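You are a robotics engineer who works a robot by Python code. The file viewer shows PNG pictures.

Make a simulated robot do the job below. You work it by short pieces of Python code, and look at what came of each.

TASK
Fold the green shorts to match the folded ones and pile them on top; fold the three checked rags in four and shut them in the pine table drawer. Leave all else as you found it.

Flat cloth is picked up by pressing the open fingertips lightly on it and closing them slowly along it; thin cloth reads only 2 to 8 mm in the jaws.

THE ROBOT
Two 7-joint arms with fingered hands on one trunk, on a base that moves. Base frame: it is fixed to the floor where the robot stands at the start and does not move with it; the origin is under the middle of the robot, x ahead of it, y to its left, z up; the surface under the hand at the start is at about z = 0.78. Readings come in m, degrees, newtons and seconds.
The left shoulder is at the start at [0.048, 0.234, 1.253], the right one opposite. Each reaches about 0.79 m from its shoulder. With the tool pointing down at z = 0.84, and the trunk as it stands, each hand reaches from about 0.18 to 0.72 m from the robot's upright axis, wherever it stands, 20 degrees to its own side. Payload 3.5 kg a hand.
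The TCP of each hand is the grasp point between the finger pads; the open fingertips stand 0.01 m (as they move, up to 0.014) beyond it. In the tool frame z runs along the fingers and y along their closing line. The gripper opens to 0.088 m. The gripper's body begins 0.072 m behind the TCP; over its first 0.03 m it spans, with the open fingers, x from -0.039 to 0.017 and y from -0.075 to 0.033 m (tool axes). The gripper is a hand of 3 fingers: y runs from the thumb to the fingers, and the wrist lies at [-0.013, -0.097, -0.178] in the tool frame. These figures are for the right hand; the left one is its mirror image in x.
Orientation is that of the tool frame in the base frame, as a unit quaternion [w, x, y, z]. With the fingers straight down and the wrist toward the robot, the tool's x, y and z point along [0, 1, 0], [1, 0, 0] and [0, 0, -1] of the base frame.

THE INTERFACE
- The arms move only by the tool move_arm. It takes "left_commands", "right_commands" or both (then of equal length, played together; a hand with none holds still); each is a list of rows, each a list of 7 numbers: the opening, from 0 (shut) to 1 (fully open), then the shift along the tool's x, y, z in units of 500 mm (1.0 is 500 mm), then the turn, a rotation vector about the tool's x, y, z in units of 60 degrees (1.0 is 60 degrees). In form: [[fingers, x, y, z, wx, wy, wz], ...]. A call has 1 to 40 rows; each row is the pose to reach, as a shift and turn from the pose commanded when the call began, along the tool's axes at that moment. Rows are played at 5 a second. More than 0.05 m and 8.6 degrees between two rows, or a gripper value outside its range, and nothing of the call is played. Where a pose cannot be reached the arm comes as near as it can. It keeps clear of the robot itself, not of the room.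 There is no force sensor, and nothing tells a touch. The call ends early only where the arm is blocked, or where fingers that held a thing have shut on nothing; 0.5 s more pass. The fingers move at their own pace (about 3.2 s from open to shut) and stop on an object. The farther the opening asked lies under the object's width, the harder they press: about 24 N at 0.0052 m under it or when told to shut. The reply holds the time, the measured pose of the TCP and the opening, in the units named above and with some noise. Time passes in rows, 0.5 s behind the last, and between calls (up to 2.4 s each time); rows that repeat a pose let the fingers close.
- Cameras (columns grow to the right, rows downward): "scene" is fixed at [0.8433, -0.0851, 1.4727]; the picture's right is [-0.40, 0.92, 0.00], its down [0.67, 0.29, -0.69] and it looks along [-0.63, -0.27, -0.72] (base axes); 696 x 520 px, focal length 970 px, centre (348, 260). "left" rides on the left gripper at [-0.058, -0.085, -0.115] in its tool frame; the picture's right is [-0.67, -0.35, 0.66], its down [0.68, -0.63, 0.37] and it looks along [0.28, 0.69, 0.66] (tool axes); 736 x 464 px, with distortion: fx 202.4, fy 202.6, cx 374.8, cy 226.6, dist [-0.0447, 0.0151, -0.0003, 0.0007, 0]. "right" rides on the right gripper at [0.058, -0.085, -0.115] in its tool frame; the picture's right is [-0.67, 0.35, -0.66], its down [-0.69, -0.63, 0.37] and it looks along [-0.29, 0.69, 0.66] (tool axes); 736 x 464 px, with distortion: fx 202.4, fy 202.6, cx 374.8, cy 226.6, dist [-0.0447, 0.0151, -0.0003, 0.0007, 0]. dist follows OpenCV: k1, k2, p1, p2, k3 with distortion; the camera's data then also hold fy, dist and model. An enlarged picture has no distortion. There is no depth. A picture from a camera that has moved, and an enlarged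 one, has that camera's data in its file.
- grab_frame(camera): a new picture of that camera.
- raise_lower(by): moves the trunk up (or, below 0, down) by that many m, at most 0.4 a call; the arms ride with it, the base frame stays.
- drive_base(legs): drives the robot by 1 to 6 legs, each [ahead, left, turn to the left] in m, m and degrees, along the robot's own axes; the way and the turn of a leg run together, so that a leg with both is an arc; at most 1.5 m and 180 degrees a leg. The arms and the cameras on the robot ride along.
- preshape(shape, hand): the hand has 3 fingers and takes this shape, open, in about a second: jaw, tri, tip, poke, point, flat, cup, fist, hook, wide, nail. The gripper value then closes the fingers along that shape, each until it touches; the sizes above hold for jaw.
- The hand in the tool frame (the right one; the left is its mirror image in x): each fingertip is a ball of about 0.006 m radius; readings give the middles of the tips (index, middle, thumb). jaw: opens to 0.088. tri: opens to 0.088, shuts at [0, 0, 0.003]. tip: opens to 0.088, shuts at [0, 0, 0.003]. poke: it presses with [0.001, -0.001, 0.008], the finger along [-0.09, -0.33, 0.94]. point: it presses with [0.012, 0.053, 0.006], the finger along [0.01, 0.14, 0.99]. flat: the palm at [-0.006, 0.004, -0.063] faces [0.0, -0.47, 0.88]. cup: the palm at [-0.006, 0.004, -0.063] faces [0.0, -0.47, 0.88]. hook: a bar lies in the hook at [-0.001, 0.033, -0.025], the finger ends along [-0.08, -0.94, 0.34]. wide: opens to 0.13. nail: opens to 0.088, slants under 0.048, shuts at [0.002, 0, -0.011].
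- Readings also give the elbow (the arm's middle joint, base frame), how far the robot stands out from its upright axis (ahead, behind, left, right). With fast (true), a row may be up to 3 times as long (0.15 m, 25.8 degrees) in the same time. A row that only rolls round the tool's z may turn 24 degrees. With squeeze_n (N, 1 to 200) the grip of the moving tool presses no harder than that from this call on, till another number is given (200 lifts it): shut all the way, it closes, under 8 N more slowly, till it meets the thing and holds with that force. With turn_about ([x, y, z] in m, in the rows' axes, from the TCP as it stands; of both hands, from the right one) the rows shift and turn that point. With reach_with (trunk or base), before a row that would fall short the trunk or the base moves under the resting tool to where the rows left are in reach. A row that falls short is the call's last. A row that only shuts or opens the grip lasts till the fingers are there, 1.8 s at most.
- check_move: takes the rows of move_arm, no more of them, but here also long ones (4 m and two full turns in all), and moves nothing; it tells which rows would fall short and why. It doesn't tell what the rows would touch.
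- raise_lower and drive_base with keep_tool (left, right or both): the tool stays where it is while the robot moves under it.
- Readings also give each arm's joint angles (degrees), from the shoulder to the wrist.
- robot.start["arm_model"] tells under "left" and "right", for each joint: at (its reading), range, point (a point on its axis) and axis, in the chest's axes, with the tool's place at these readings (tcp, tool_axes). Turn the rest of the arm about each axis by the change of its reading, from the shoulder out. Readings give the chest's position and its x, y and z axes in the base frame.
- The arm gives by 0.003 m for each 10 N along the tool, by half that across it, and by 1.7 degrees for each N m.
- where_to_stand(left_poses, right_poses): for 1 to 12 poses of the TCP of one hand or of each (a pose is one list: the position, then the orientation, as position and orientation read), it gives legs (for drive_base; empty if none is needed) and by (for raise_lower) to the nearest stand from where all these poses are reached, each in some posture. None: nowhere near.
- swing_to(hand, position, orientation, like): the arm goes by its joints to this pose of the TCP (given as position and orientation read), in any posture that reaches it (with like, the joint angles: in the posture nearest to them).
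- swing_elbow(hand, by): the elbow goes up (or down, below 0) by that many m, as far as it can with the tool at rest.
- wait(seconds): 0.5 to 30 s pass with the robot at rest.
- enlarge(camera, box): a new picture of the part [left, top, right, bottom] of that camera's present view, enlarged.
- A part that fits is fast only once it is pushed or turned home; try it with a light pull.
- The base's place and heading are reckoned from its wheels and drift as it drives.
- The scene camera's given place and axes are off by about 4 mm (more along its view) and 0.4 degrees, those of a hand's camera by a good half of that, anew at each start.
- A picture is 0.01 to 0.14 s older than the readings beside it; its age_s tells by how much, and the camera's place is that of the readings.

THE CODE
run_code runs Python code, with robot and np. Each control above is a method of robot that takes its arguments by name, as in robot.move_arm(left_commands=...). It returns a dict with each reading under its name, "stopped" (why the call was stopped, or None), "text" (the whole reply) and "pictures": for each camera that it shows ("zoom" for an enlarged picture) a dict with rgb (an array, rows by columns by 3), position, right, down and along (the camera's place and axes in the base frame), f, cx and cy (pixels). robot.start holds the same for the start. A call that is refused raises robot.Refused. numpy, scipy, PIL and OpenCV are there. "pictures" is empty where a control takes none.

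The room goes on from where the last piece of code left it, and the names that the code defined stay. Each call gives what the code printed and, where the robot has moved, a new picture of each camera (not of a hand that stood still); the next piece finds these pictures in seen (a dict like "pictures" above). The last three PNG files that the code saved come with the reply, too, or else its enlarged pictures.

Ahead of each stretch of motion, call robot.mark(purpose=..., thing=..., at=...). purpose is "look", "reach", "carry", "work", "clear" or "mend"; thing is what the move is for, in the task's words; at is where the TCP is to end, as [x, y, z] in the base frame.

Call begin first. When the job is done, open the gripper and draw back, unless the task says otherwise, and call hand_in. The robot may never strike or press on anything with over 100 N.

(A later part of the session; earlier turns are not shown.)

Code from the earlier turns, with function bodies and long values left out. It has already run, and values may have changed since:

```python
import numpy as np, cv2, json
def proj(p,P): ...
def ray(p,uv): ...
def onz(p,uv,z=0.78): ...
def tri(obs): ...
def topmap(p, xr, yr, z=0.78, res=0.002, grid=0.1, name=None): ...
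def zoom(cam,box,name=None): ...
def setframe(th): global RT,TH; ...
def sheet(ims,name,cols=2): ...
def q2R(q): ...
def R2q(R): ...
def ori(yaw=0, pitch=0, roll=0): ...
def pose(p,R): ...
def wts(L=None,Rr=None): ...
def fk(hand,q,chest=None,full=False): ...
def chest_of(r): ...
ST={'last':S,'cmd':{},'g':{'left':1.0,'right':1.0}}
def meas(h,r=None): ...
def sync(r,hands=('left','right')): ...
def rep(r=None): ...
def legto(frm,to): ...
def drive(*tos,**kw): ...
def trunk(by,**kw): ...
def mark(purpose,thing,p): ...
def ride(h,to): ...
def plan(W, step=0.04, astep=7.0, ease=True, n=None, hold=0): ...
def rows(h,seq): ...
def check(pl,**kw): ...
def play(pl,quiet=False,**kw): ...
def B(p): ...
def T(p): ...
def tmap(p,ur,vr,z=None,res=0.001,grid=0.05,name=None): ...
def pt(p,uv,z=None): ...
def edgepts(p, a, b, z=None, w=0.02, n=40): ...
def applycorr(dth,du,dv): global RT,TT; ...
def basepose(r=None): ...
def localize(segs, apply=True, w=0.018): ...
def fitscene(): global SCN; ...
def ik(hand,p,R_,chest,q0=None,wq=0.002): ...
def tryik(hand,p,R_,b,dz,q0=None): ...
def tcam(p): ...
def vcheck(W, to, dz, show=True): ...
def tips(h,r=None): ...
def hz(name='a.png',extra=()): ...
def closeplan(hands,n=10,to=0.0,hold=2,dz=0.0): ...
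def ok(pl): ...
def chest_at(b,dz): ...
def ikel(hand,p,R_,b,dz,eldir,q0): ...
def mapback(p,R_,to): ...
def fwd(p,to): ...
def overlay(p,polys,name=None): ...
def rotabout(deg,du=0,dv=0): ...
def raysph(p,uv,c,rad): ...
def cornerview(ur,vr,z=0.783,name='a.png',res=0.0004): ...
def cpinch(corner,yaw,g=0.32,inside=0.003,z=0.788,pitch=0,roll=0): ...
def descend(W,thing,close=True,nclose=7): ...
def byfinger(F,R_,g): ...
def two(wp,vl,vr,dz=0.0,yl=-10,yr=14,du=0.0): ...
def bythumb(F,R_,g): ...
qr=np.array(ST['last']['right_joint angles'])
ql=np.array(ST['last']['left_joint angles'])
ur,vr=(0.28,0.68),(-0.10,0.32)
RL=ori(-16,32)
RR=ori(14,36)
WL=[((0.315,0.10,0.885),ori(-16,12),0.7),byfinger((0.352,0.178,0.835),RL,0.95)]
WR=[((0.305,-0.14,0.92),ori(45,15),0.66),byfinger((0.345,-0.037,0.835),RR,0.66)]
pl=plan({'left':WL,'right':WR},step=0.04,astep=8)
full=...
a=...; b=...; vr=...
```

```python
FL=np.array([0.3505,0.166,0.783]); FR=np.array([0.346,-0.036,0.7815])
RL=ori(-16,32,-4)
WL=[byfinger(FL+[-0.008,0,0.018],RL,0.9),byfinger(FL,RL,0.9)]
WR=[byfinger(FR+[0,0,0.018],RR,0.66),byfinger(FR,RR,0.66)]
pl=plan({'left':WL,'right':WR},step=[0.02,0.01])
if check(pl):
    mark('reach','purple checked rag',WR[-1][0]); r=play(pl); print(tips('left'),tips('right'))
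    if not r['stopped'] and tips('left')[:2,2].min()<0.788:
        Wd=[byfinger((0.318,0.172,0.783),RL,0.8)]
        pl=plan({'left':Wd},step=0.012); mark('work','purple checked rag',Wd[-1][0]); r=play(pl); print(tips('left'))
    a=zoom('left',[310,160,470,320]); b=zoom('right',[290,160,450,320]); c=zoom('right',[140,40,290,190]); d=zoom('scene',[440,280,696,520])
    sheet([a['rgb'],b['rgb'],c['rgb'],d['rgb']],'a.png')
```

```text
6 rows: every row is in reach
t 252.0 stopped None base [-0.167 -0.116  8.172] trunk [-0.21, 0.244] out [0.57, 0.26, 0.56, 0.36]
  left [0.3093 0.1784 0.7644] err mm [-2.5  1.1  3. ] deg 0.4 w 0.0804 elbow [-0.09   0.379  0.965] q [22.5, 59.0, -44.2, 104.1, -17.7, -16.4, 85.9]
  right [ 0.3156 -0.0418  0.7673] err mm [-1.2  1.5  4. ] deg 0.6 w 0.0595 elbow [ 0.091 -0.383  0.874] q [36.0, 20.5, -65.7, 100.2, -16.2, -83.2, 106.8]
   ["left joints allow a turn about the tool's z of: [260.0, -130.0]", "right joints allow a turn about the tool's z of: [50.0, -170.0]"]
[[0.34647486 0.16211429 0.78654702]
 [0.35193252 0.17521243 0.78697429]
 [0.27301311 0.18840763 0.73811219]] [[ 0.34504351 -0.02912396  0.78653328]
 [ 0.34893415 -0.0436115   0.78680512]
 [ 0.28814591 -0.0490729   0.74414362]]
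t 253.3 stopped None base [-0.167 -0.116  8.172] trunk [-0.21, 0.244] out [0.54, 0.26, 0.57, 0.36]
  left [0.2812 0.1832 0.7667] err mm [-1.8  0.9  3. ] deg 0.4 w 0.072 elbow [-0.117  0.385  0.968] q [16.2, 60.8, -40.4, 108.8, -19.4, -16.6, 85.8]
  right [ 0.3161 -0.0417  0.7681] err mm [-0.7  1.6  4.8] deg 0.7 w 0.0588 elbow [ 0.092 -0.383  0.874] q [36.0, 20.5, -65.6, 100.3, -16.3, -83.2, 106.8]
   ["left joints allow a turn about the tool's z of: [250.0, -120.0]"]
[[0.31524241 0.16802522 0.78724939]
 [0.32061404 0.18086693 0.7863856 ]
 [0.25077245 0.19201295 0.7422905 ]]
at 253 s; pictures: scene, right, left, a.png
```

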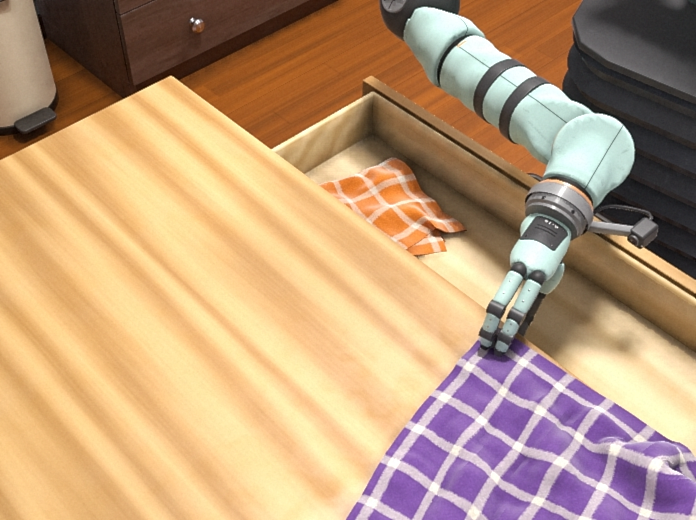

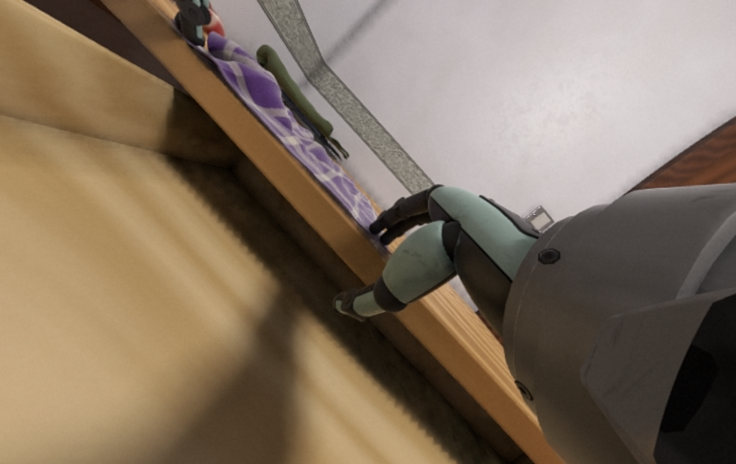

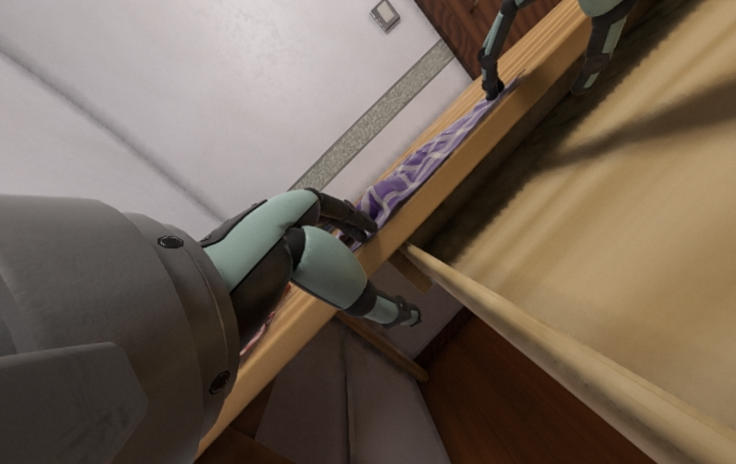

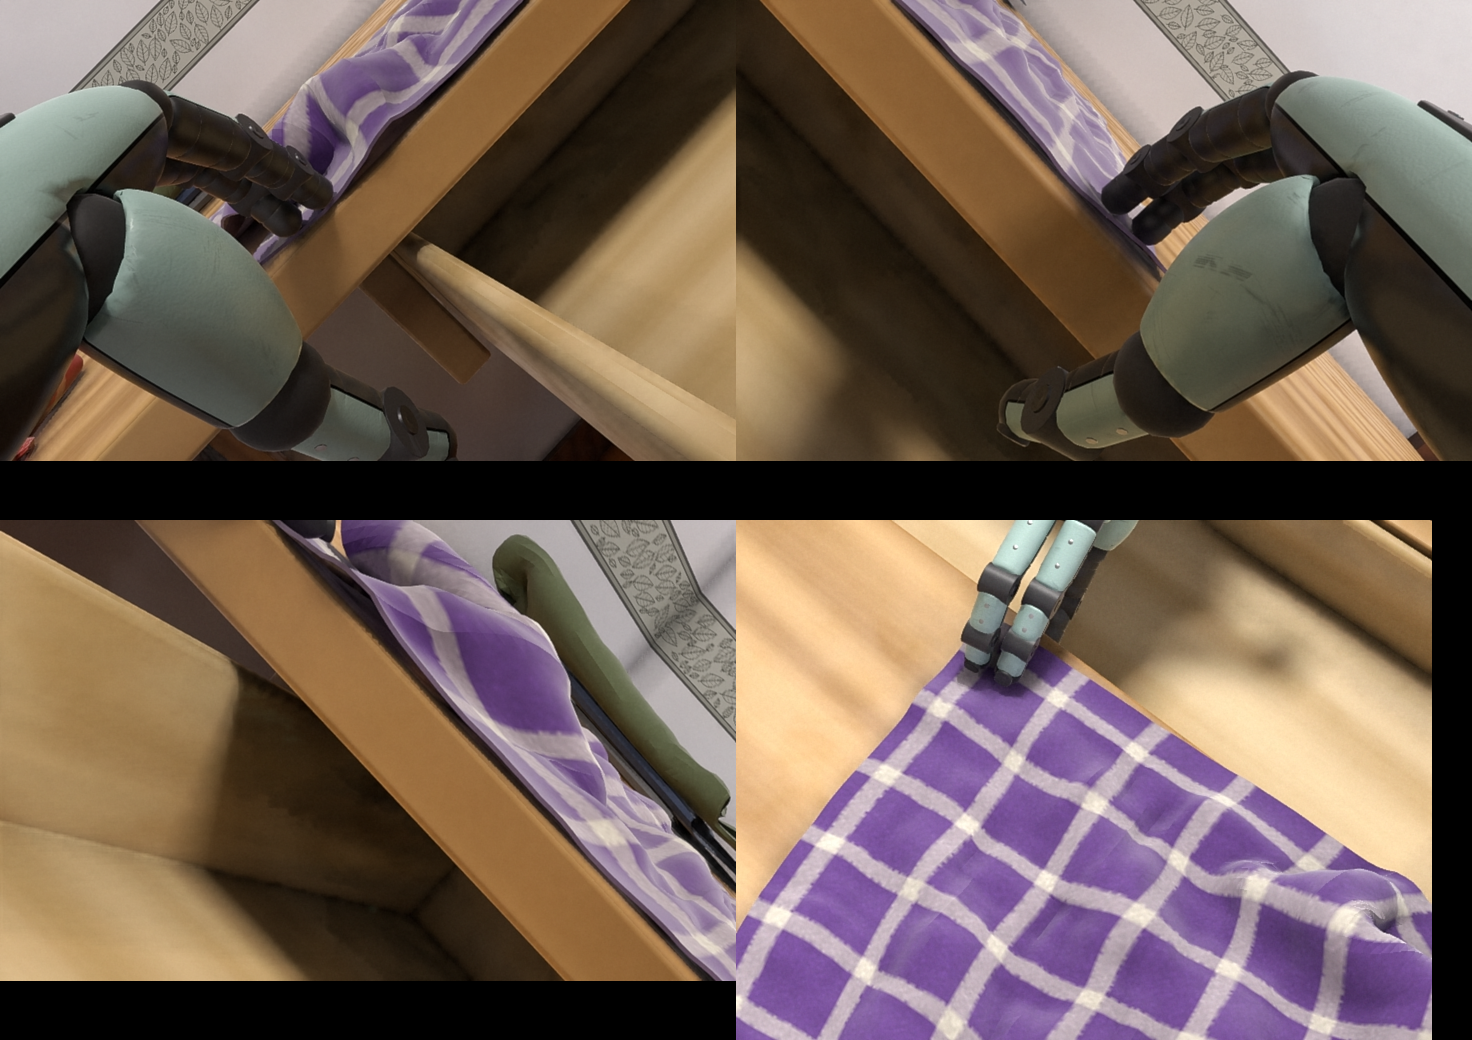

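```python
WL=[byfinger((0.321,0.174,0.794),RL,0.8),byfinger((0.335,0.182,0.794),RL,0.8),byfinger((0.3365,0.183,0.783),RL,0.8)]
pl=plan({'left':WL},step=0.01)
mark('reach','purple checked rag',WL[-1][0]); r=play(pl); print(tips('left'))
RL2=ori(-13,40,-4); RR2=ori(12,40)
if not r['stopped'] and tips('left')[:2,2].min()<0.7885:
    WL=[byfinger((0.308,0.186,0.783),RL2,0.66)]; WR=[byfinger((0.307,-0.039,0.7825),RR2,0.66)]
    pl=plan({'left':WL,'right':WR},step=0.012)
    if check(pl): mark('work','purple checked rag',WR[-1][0]); r=play(pl); print(tips('left'),tips('right'))
a=zoom('left',[310,160,470,320]); b=zoom('right',[290,160,450,320]); c=zoom('right',[110,0,290,170]); d=zoom('left',[440,20,620,190])
sheet([a['rgb'],b['rgb'],c['rgb'],d['rgb']],'a.png')
```

```text
t 254.8 stopped None base [-0.167 -0.116  8.172] trunk [-0.21, 0.244] out [0.56, 0.26, 0.56, 0.36]
  left [0.2988 0.1951 0.7668] err mm [-2.7  1.9  3.1] deg 0.3 w 0.0715 elbow [-0.104  0.385  0.971] q [19.2, 60.9, -41.1, 104.9, -18.0, -13.7, 84.8]
  right [ 0.3163 -0.0417  0.7683] err mm [-0.5  1.6  5. ] deg 0.8 w 0.0581 elbow [ 0.092 -0.383  0.874] q [36.0, 20.5, -65.6, 100.3, -16.3, -83.3, 106.8]
   ["left joints allow a turn about the tool's z of: [260.0, -140.0]"]
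[[0.33217194 0.18011348 0.7863354 ]
 [0.33671161 0.19413908 0.7866876 ]
 [0.26545984 0.20429192 0.74168488]]
5 rows: every row is in reach
t 256.3 stopped None base [-0.167 -0.116  8.172] trunk [-0.21, 0.244] out [0.53, 0.26, 0.53, 0.35]
  left [0.2779 0.1937 0.7652] err mm [-2.1  1.1  2.4] deg 0.5 w 0.0593 elbow [-0.165  0.344  0.915] q [4.1, 48.0, -24.8, 106.1, -32.3, -7.0, 80.0]
  right [ 0.2784 -0.0443  0.7659] err mm [-0.4  0.7  3.6] deg 0.5 w 0.0566 elbow [ 0.063 -0.383  0.858] q [30.8, 18.7, -68.7, 102.6, -24.4, -88.9, 111.2]
   ["left joints allow a turn about the tool's z of: [230.0, -110.0]", "right joints allow a turn about the tool's z of: [40.0, -150.0]"]
[[0.30362795 0.1817262  0.78518403]
 [0.30880712 0.195957   0.78667749]
 [0.25443402 0.19815613 0.74045067]] [[ 0.30333144 -0.03411812  0.78493894]
 [ 0.30813521 -0.04761186  0.78579502]
 [ 0.25229579 -0.05006539  0.74087243]]
at 257 s; pictures: scene, right, left, a.png
```

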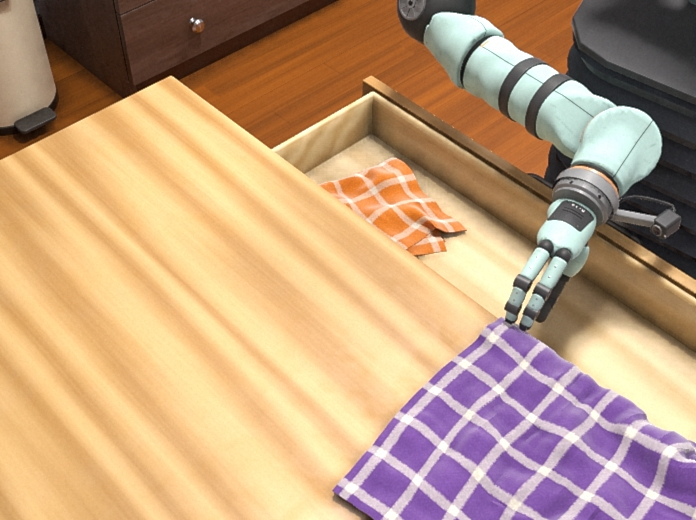

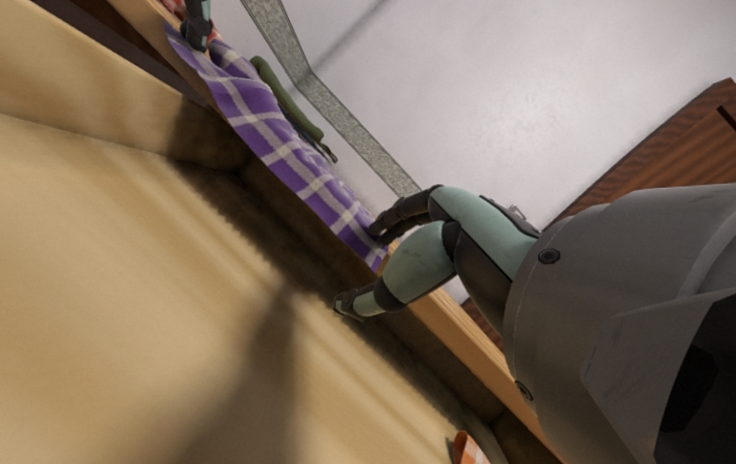

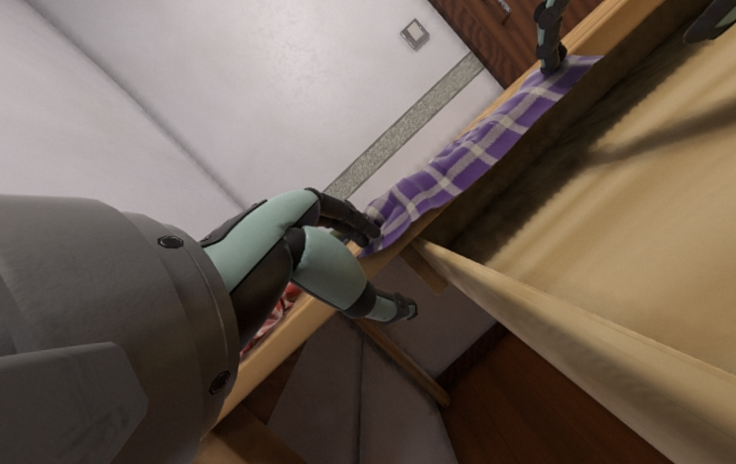

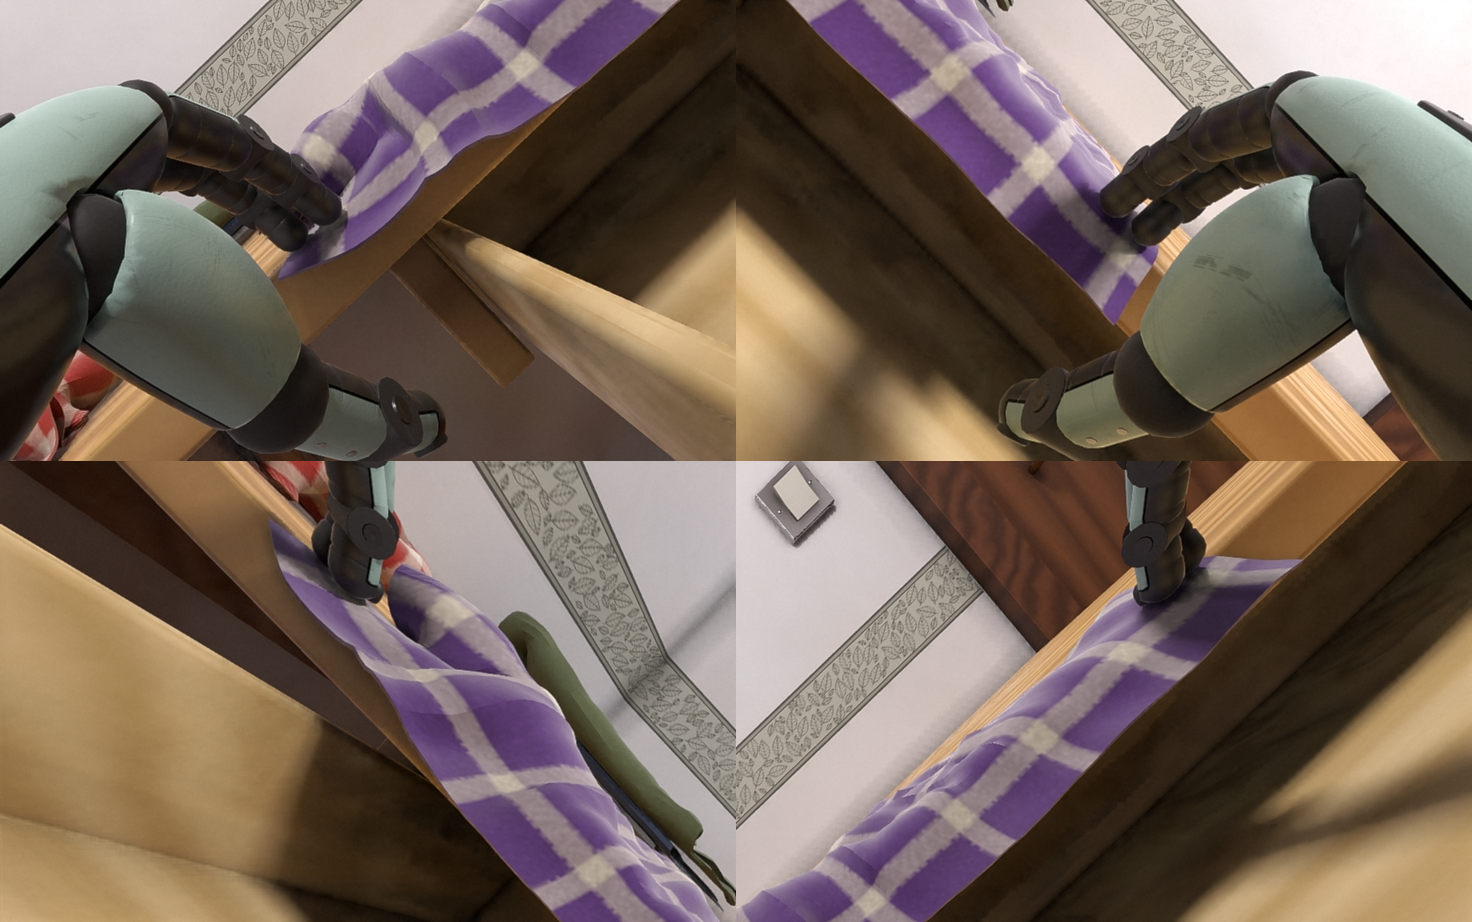

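```python
print(tri([(tcam(b),(1115-736,323)),(tcam(d),(1300-736,560-461))]))
RL3=ori(-13,43,-4); RR3=ori(12,44)
FL=np.array([0.305,0.186,0.7875]); FR=np.array([0.303,-0.039,0.787])
pl=plan({'left':[byfinger(FL,RL3,0.38)],'right':[byfinger(FR,RR3,0.38)]},n=5,ease=False)
if check(pl):
    mark('reach','purple checked rag',pl['right'][-1][0]); r=play(pl); print(tips('left'),tips('right'))
a=zoom('left',[330,190,450,310]); b=zoom('right',[300,190,430,320]); c=zoom('right',[130,0,260,110]); d=zoom('left',[510,10,640,140])
sheet([a['rgb'],b['rgb'],c['rgb'],d['rgb']],'a.png')
```

```text
(array([ 0.29684841, -0.05783254,  0.76018211]), [0.0011366782855729513, 0.0011366782855729534])
5 rows: every row is in reach
t 258.1 stopped None base [-0.167 -0.116  8.172] trunk [-0.21, 0.244] out [0.53, 0.26, 0.53, 0.35]
  left [0.2851 0.1917 0.7755] err mm [-1.7  1.3  1.3] deg 0.3 w 0.0329 elbow [-0.166  0.335  0.907] q [3.7, 45.6, -22.4, 106.0, -34.0, -4.9, 78.7]
  right [ 0.2845 -0.0415  0.7753] err mm [-0.5  1.3  1.9] deg 0.3 w 0.0343 elbow [ 0.066 -0.381  0.859] q [31.3, 18.5, -69.2, 101.6, -28.4, -88.7, 113.0]
   ["left joints allow a turn about the tool's z of: [230.0, -100.0]", "right joints allow a turn about the tool's z of: [40.0, -150.0]"]
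[[0.30038576 0.18338175 0.78706073]
 [0.30493044 0.19634621 0.78684045]
 [0.27154483 0.19449735 0.75988988]] [[ 0.30023046 -0.03160532  0.7887924 ]
 [ 0.30619188 -0.04608274  0.79089847]
 [ 0.27092713 -0.04466     0.75923093]]
at 258 s; pictures: scene, right, left, a.png
```

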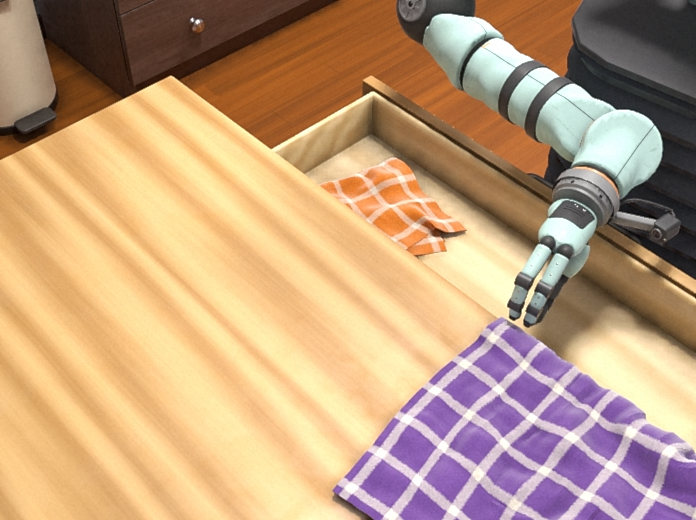

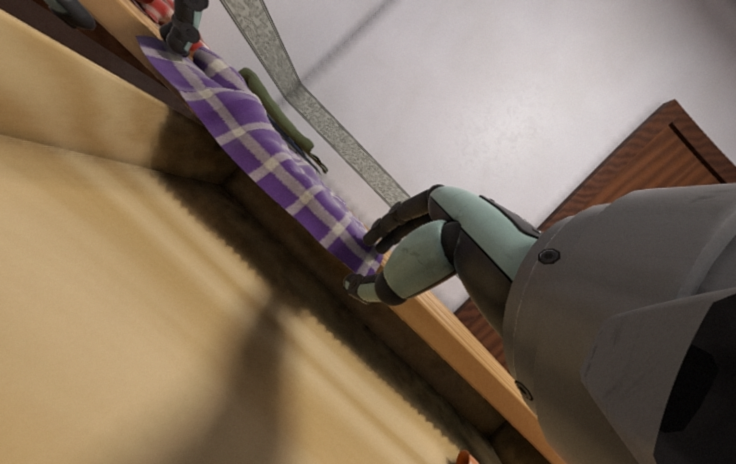

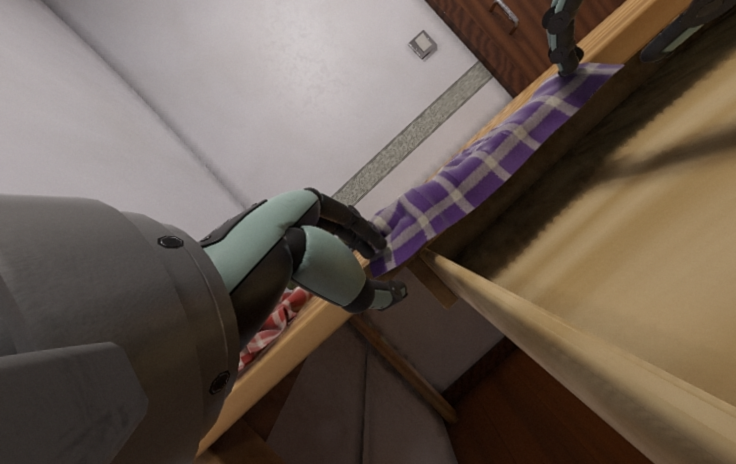

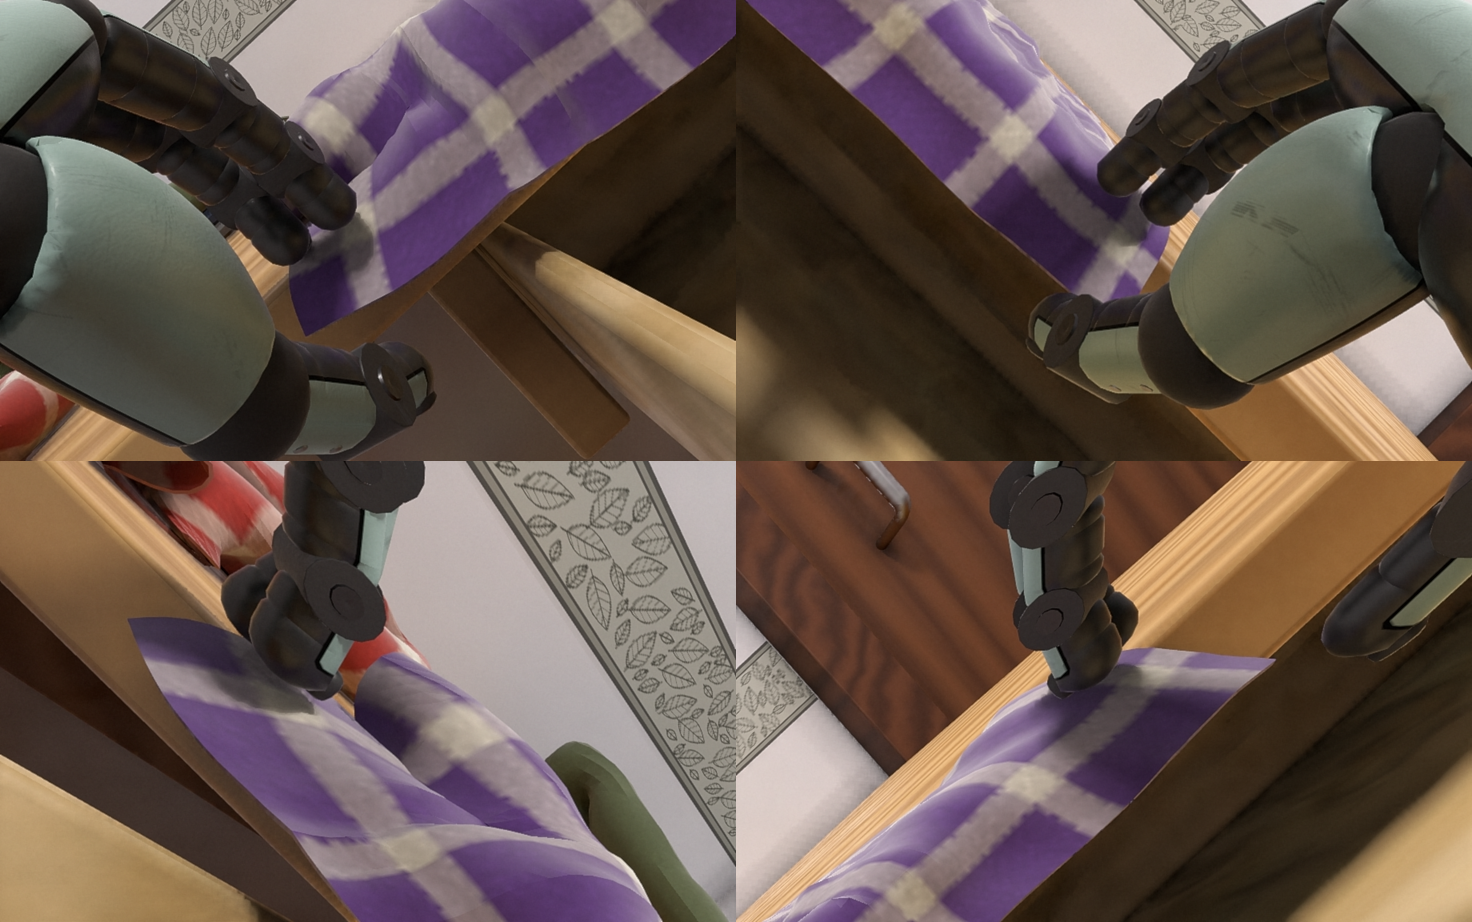

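```python
A_,B_,C_,D_=[tcam(x) for x in (a,b,c,d)]
print('left corner',tri([(A_,(305,336)),(C_,(128,618-461))]))
print('left stripe end',tri([(A_,(375,300)),(C_,(165,695-461))]))
print('right stripe2 end',tri([(B_,(975-736,208)),(D_,(1103-736,832-461))]))
def onv(p,uv,v):
    dd=ray(p,np.array(uv,float)); return p['position']+dd*(v-p['position'][1])/dd[1]
print('right corner',onv(D_,(1275-736,659-461),-0.058), onv(D_,(1255-736,676-461),-0.043), onv(B_,(1070-736,293),-0.035))
```

```text
left corner (array([0.30489608, 0.20782435, 0.77036267]), [0.0018624999713390358, 0.0018624999713392034])
left stripe end (array([0.3022212 , 0.19069997, 0.76580904]), [0.0014510867928831587, 0.0014510867928832119])
right stripe2 end (array([ 0.30717824, -0.01323146,  0.75531763]), [0.002866460213699769, 0.002866460213699644])
right corner [ 0.29754079 -0.058       0.75752371] [ 0.29094502 -0.043       0.75964302] [ 0.25222925 -0.035       0.77191376]
at 258 s; pictures: none, as the robot has not moved
```

```python
WL=[byfinger((0.312,0.186,0.7885),RL3,0.42),byfinger((0.3135,0.186,0.783),RL3,0.45),byfinger((0.326,0.186,0.783),RL3,0.45)]
WR=[byfinger((0.310,-0.039,0.788),RR3,0.42),byfinger((0.3115,-0.039,0.7822),RR3,0.45),byfinger((0.326,-0.039,0.7822),RR3,0.45)]
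pl=plan({'left':WL,'right':WR},step=0.007)
if check(pl):
    mark('mend','purple checked rag',pl['right'][-1][0]); r=play(pl); print(tips('left'),tips('right'))
a=zoom('left',[330,190,450,310]); b=zoom('right',[300,190,430,320]); c=zoom('right',[130,0,260,110]); d=zoom('left',[510,10,640,140])
sheet([a['rgb'],b['rgb'],c['rgb'],d['rgb']],'a.png')
```

```text
6 rows: every row is in reach
t 259.8 stopped None base [-0.167 -0.116  8.172] trunk [-0.21, 0.244] out [0.55, 0.26, 0.52, 0.35]
  left [0.3033 0.1922 0.7705] err mm [-2.4  1.3  2.9] deg 0.5 w 0.0403 elbow [-0.149  0.33   0.901] q [7.1, 43.9, -23.1, 101.8, -34.2, -3.4, 77.9]
  right [ 0.3048 -0.0419  0.7703] err mm [-1.   1.4  3.9] deg 0.5 w 0.0408 elbow [ 0.075 -0.378  0.863] q [33.2, 18.7, -68.1, 98.1, -28.4, -85.5, 113.9]
   ["left joints allow a turn about the tool's z of: [230.0, -100.0]", "right joints allow a turn about the tool's z of: [50.0, -150.0]"]
[[0.32224817 0.18283583 0.78586074]
 [0.32706001 0.19581791 0.78536897]
 [0.28592838 0.19590764 0.75069115]] [[ 0.32432106 -0.03299825  0.78593092]
 [ 0.32703298 -0.04572192  0.78762912]
 [ 0.28844699 -0.04560951  0.75040266]]
at 260 s; pictures: scene, right, left, a.png
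```

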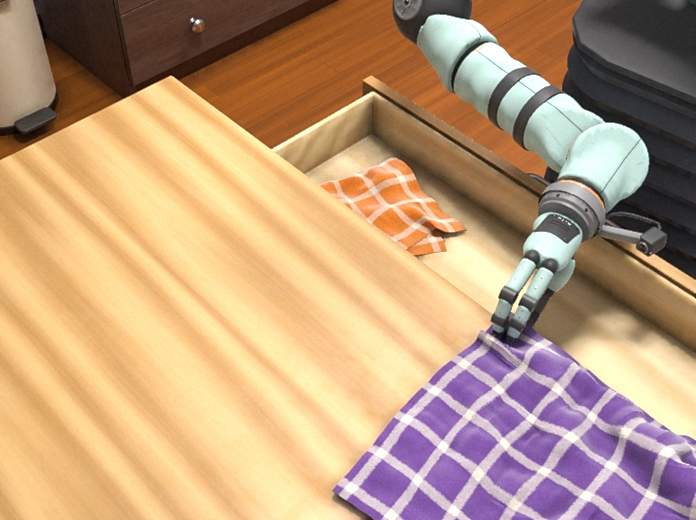

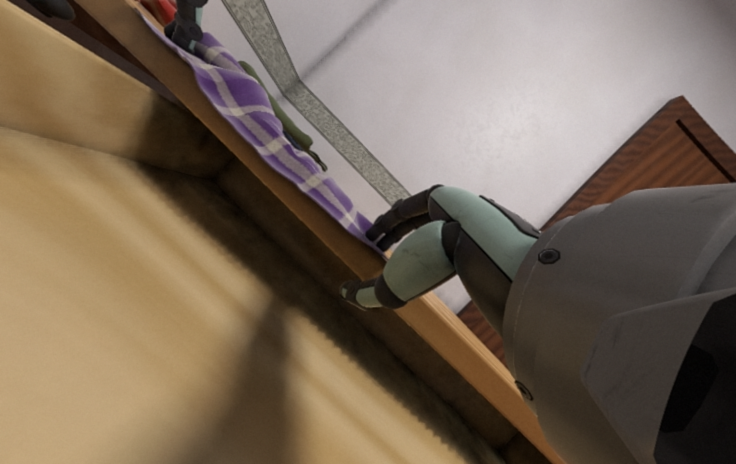

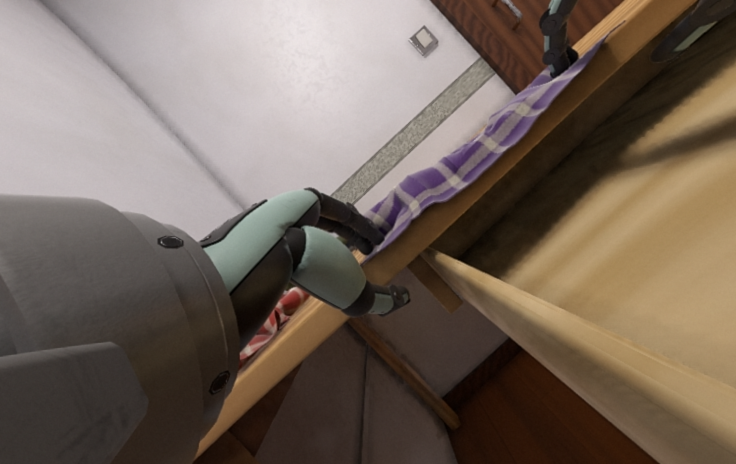

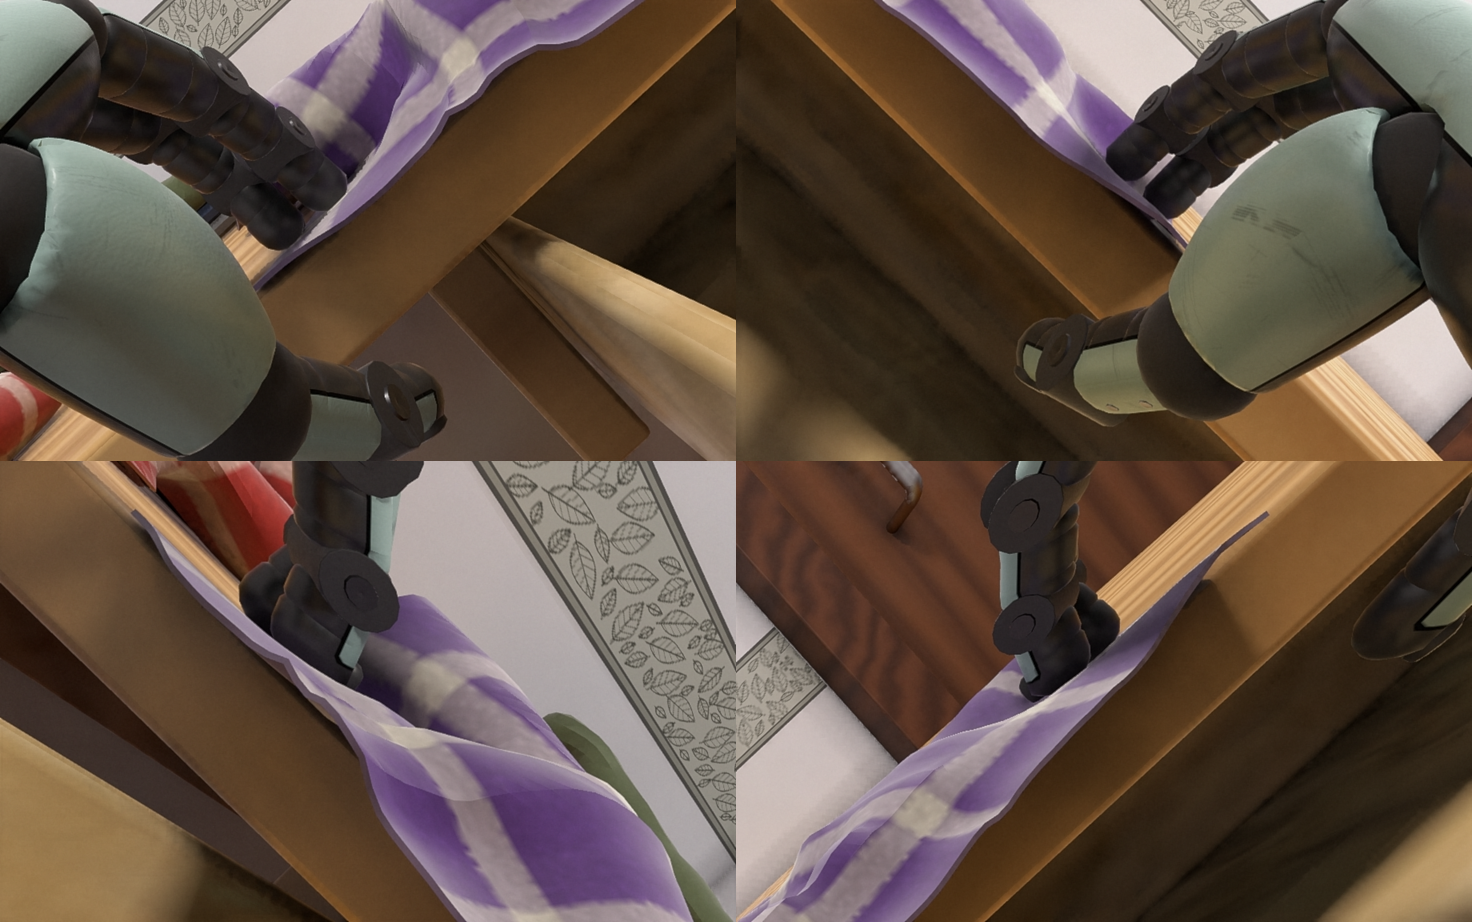

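```python
def edgeclose(v,yaw,roll,u0,g0,du=0.0,dz=0.0):
    out=[]; gs=list(np.arange(g0-0.055,0.02,-0.055))+[0,0,0]
    for i,g in enumerate(gs):
        sep=0.013+0.087*g
        u=np.interp(g,[0,0.05,0.2,g0],[0.3095,0.3115,0.322,u0]); pi=np.interp(g,[0,0.2,g0],[44,39,43]); z=np.interp(g,[0,0.2,g0],[0.785,0.7838,0.7832])
        out.append(byfinger((u+du,v,z+dz),ori(yaw,pi,roll),float(g)))
    return out
pl={'left':edgeclose(0.186,-13,-4,0.326,0.45,du=0.001),'right':edgeclose(-0.039,12,0,0.326,0.45,dz=-0.0007)}
if check(pl):
    mark('reach','purple checked rag',pl['right'][-1][0]); r=play(pl); print(tips('left'),tips('right'))
a=zoom('left',[330,190,450,310]); b=zoom('right',[300,190,430,320]); c=zoom('right',[110,0,240,110]); d=zoom('left',[520,0,650,130])
sheet([a['rgb'],b['rgb'],c['rgb'],d['rgb']],'a.png')
```

```text
10 rows: every row is in reach
t 262.3 stopped None base [-0.167 -0.116  8.172] trunk [-0.21, 0.244] out [0.53, 0.26, 0.53, 0.35]
  left [0.3022 0.1886 0.7858] err mm [-2.1  0.9  2.8] deg 0.0 w 0.0 elbow [-0.149  0.339  0.909] q [7.3, 46.2, -24.0, 104.6, -37.8, -5.6, 84.5]
  right [ 0.3024 -0.0392  0.7859] err mm [-0.9  1.2  3.6] deg 0.4 w 0.0 elbow [ 0.077 -0.378  0.864] q [33.5, 18.7, -67.4, 101.1, -26.1, -87.3, 111.4]
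   ["left joints allow a turn about the tool's z of: [230.0, -100.0]", "right joints allow a turn about the tool's z of: [40.0, -150.0]"]
[[0.30515604 0.18079862 0.78464051]
 [0.31175899 0.19596927 0.78612123]
 [0.30122789 0.18982996 0.77890425]] [[ 0.30752885 -0.03283946  0.78666636]
 [ 0.3127718  -0.04786989  0.78736452]
 [ 0.29920382 -0.03903066  0.77901959]]
at 263 s; pictures: scene, right, left, a.png
```

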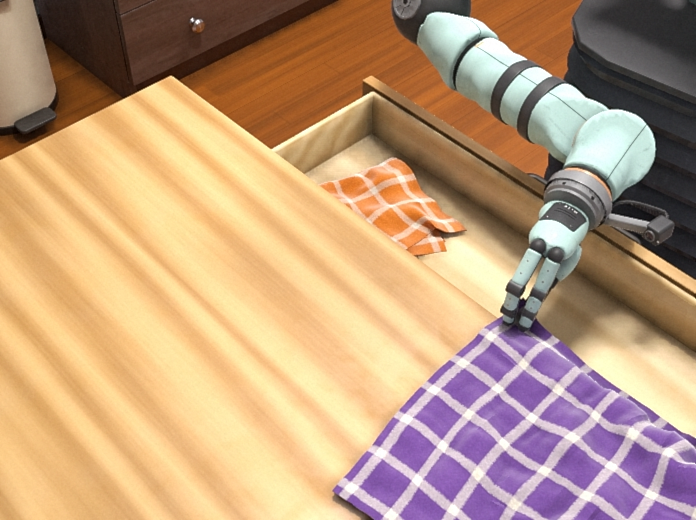

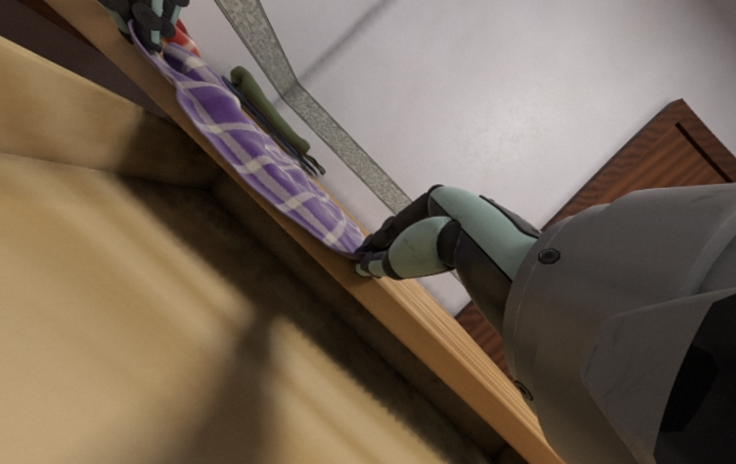

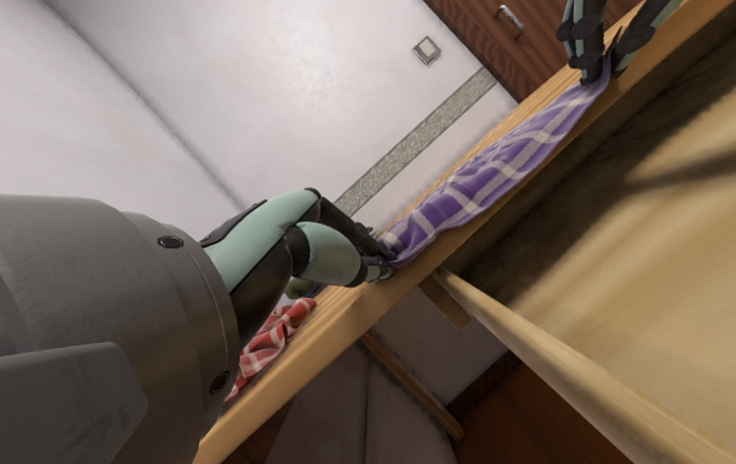

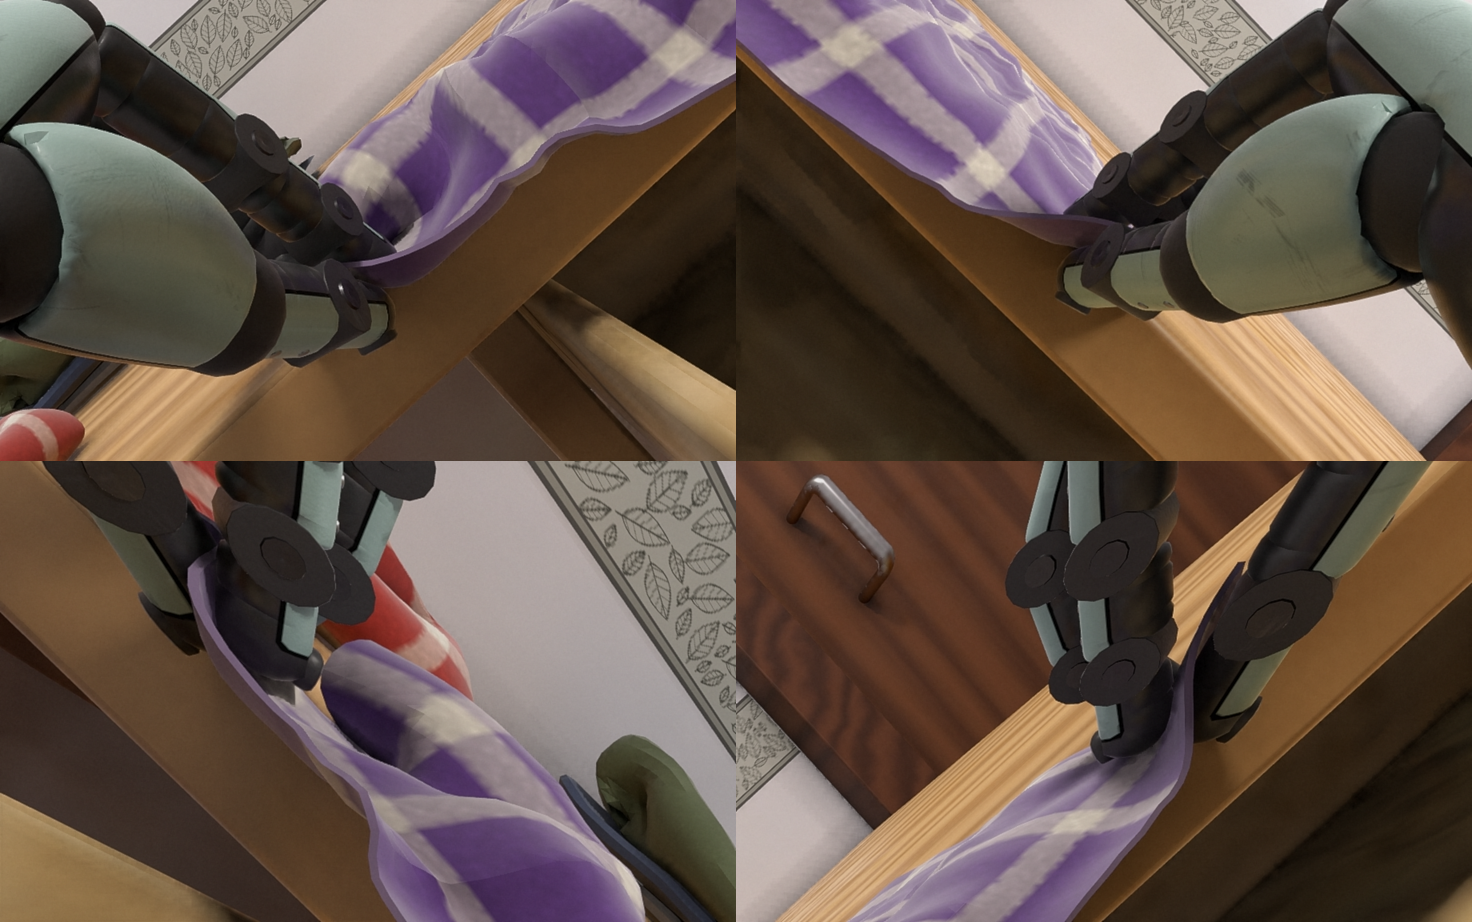

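```python
wp=[(0.298,0.80,41,0.0),(0.283,0.835,30,0.006),(0.282,0.876,14,0.014)]
WL=[((u,0.189+dv+0.002*(k>0),z),ori(-12,pi,-2 if k==0 else 0),0) for k,(u,z,pi,dv) in enumerate(wp)]
WR=[((u,-0.040+dv-0.002*(k>0),z),ori(12,pi),0) for k,(u,z,pi,dv) in enumerate(wp)]
pl=plan({'left':WL,'right':WR},step=[0.012,0.018,0.018],astep=5)
wp2=[(0.33,0.875,8),(0.39,0.855,0),(0.435,0.82,-5),(0.453,0.797,-8)]
full=plan({'left':WL+[((u,0.215,z),ori(-12,pi),0) for u,z,pi in wp2],'right':WR+[((u,-0.018,z),ori(16,pi),0) for u,z,pi in wp2]},step=0.03)
print(ok(full))
if check(pl):
    mark('work','purple checked rag',WR[-1][0]); r=play(pl)
    a=zoom('left',[330,40,650,340]); b=zoom('right',[100,40,440,340]); s=robot.grab_frame(camera='scene')['pictures']['scene']
    ur,vr=(0.26,0.56),(-0.09,0.31)
    sheet([a['rgb'],b['rgb']]+[tmap(q,ur,vr,z=0.781,res=0.0006) for q in (a,b,s)],'a.png')
```

```text
OK
9 rows: every row is in reach
t 265.4 stopped None base [-0.167 -0.116  8.172] trunk [-0.21, 0.244] out [0.52, 0.26, 0.59, 0.3]
  left [0.2791 0.206  0.8783] err mm [-2.9  1.   2.3] deg 0.4 w 0.0 elbow [-0.063  0.424  1.114] q [47.0, 84.6, -56.2, 126.5, 42.4, -44.7, 73.9]
  right [ 0.2816 -0.0263  0.8787] err mm [-0.4  1.7  2.7] deg 0.4 w 0.0 elbow [ 0.065 -0.288  0.861] q [34.3, 0.2, -41.0, 116.0, 19.8, -119.1, 81.6]
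   ["left joints allow a turn about the tool's z of: [20.0, -70.0]", "right joints allow a turn about the tool's z of: [20.0, -320.0]"]
at 265 s; pictures: scene, right, left, a.png
```

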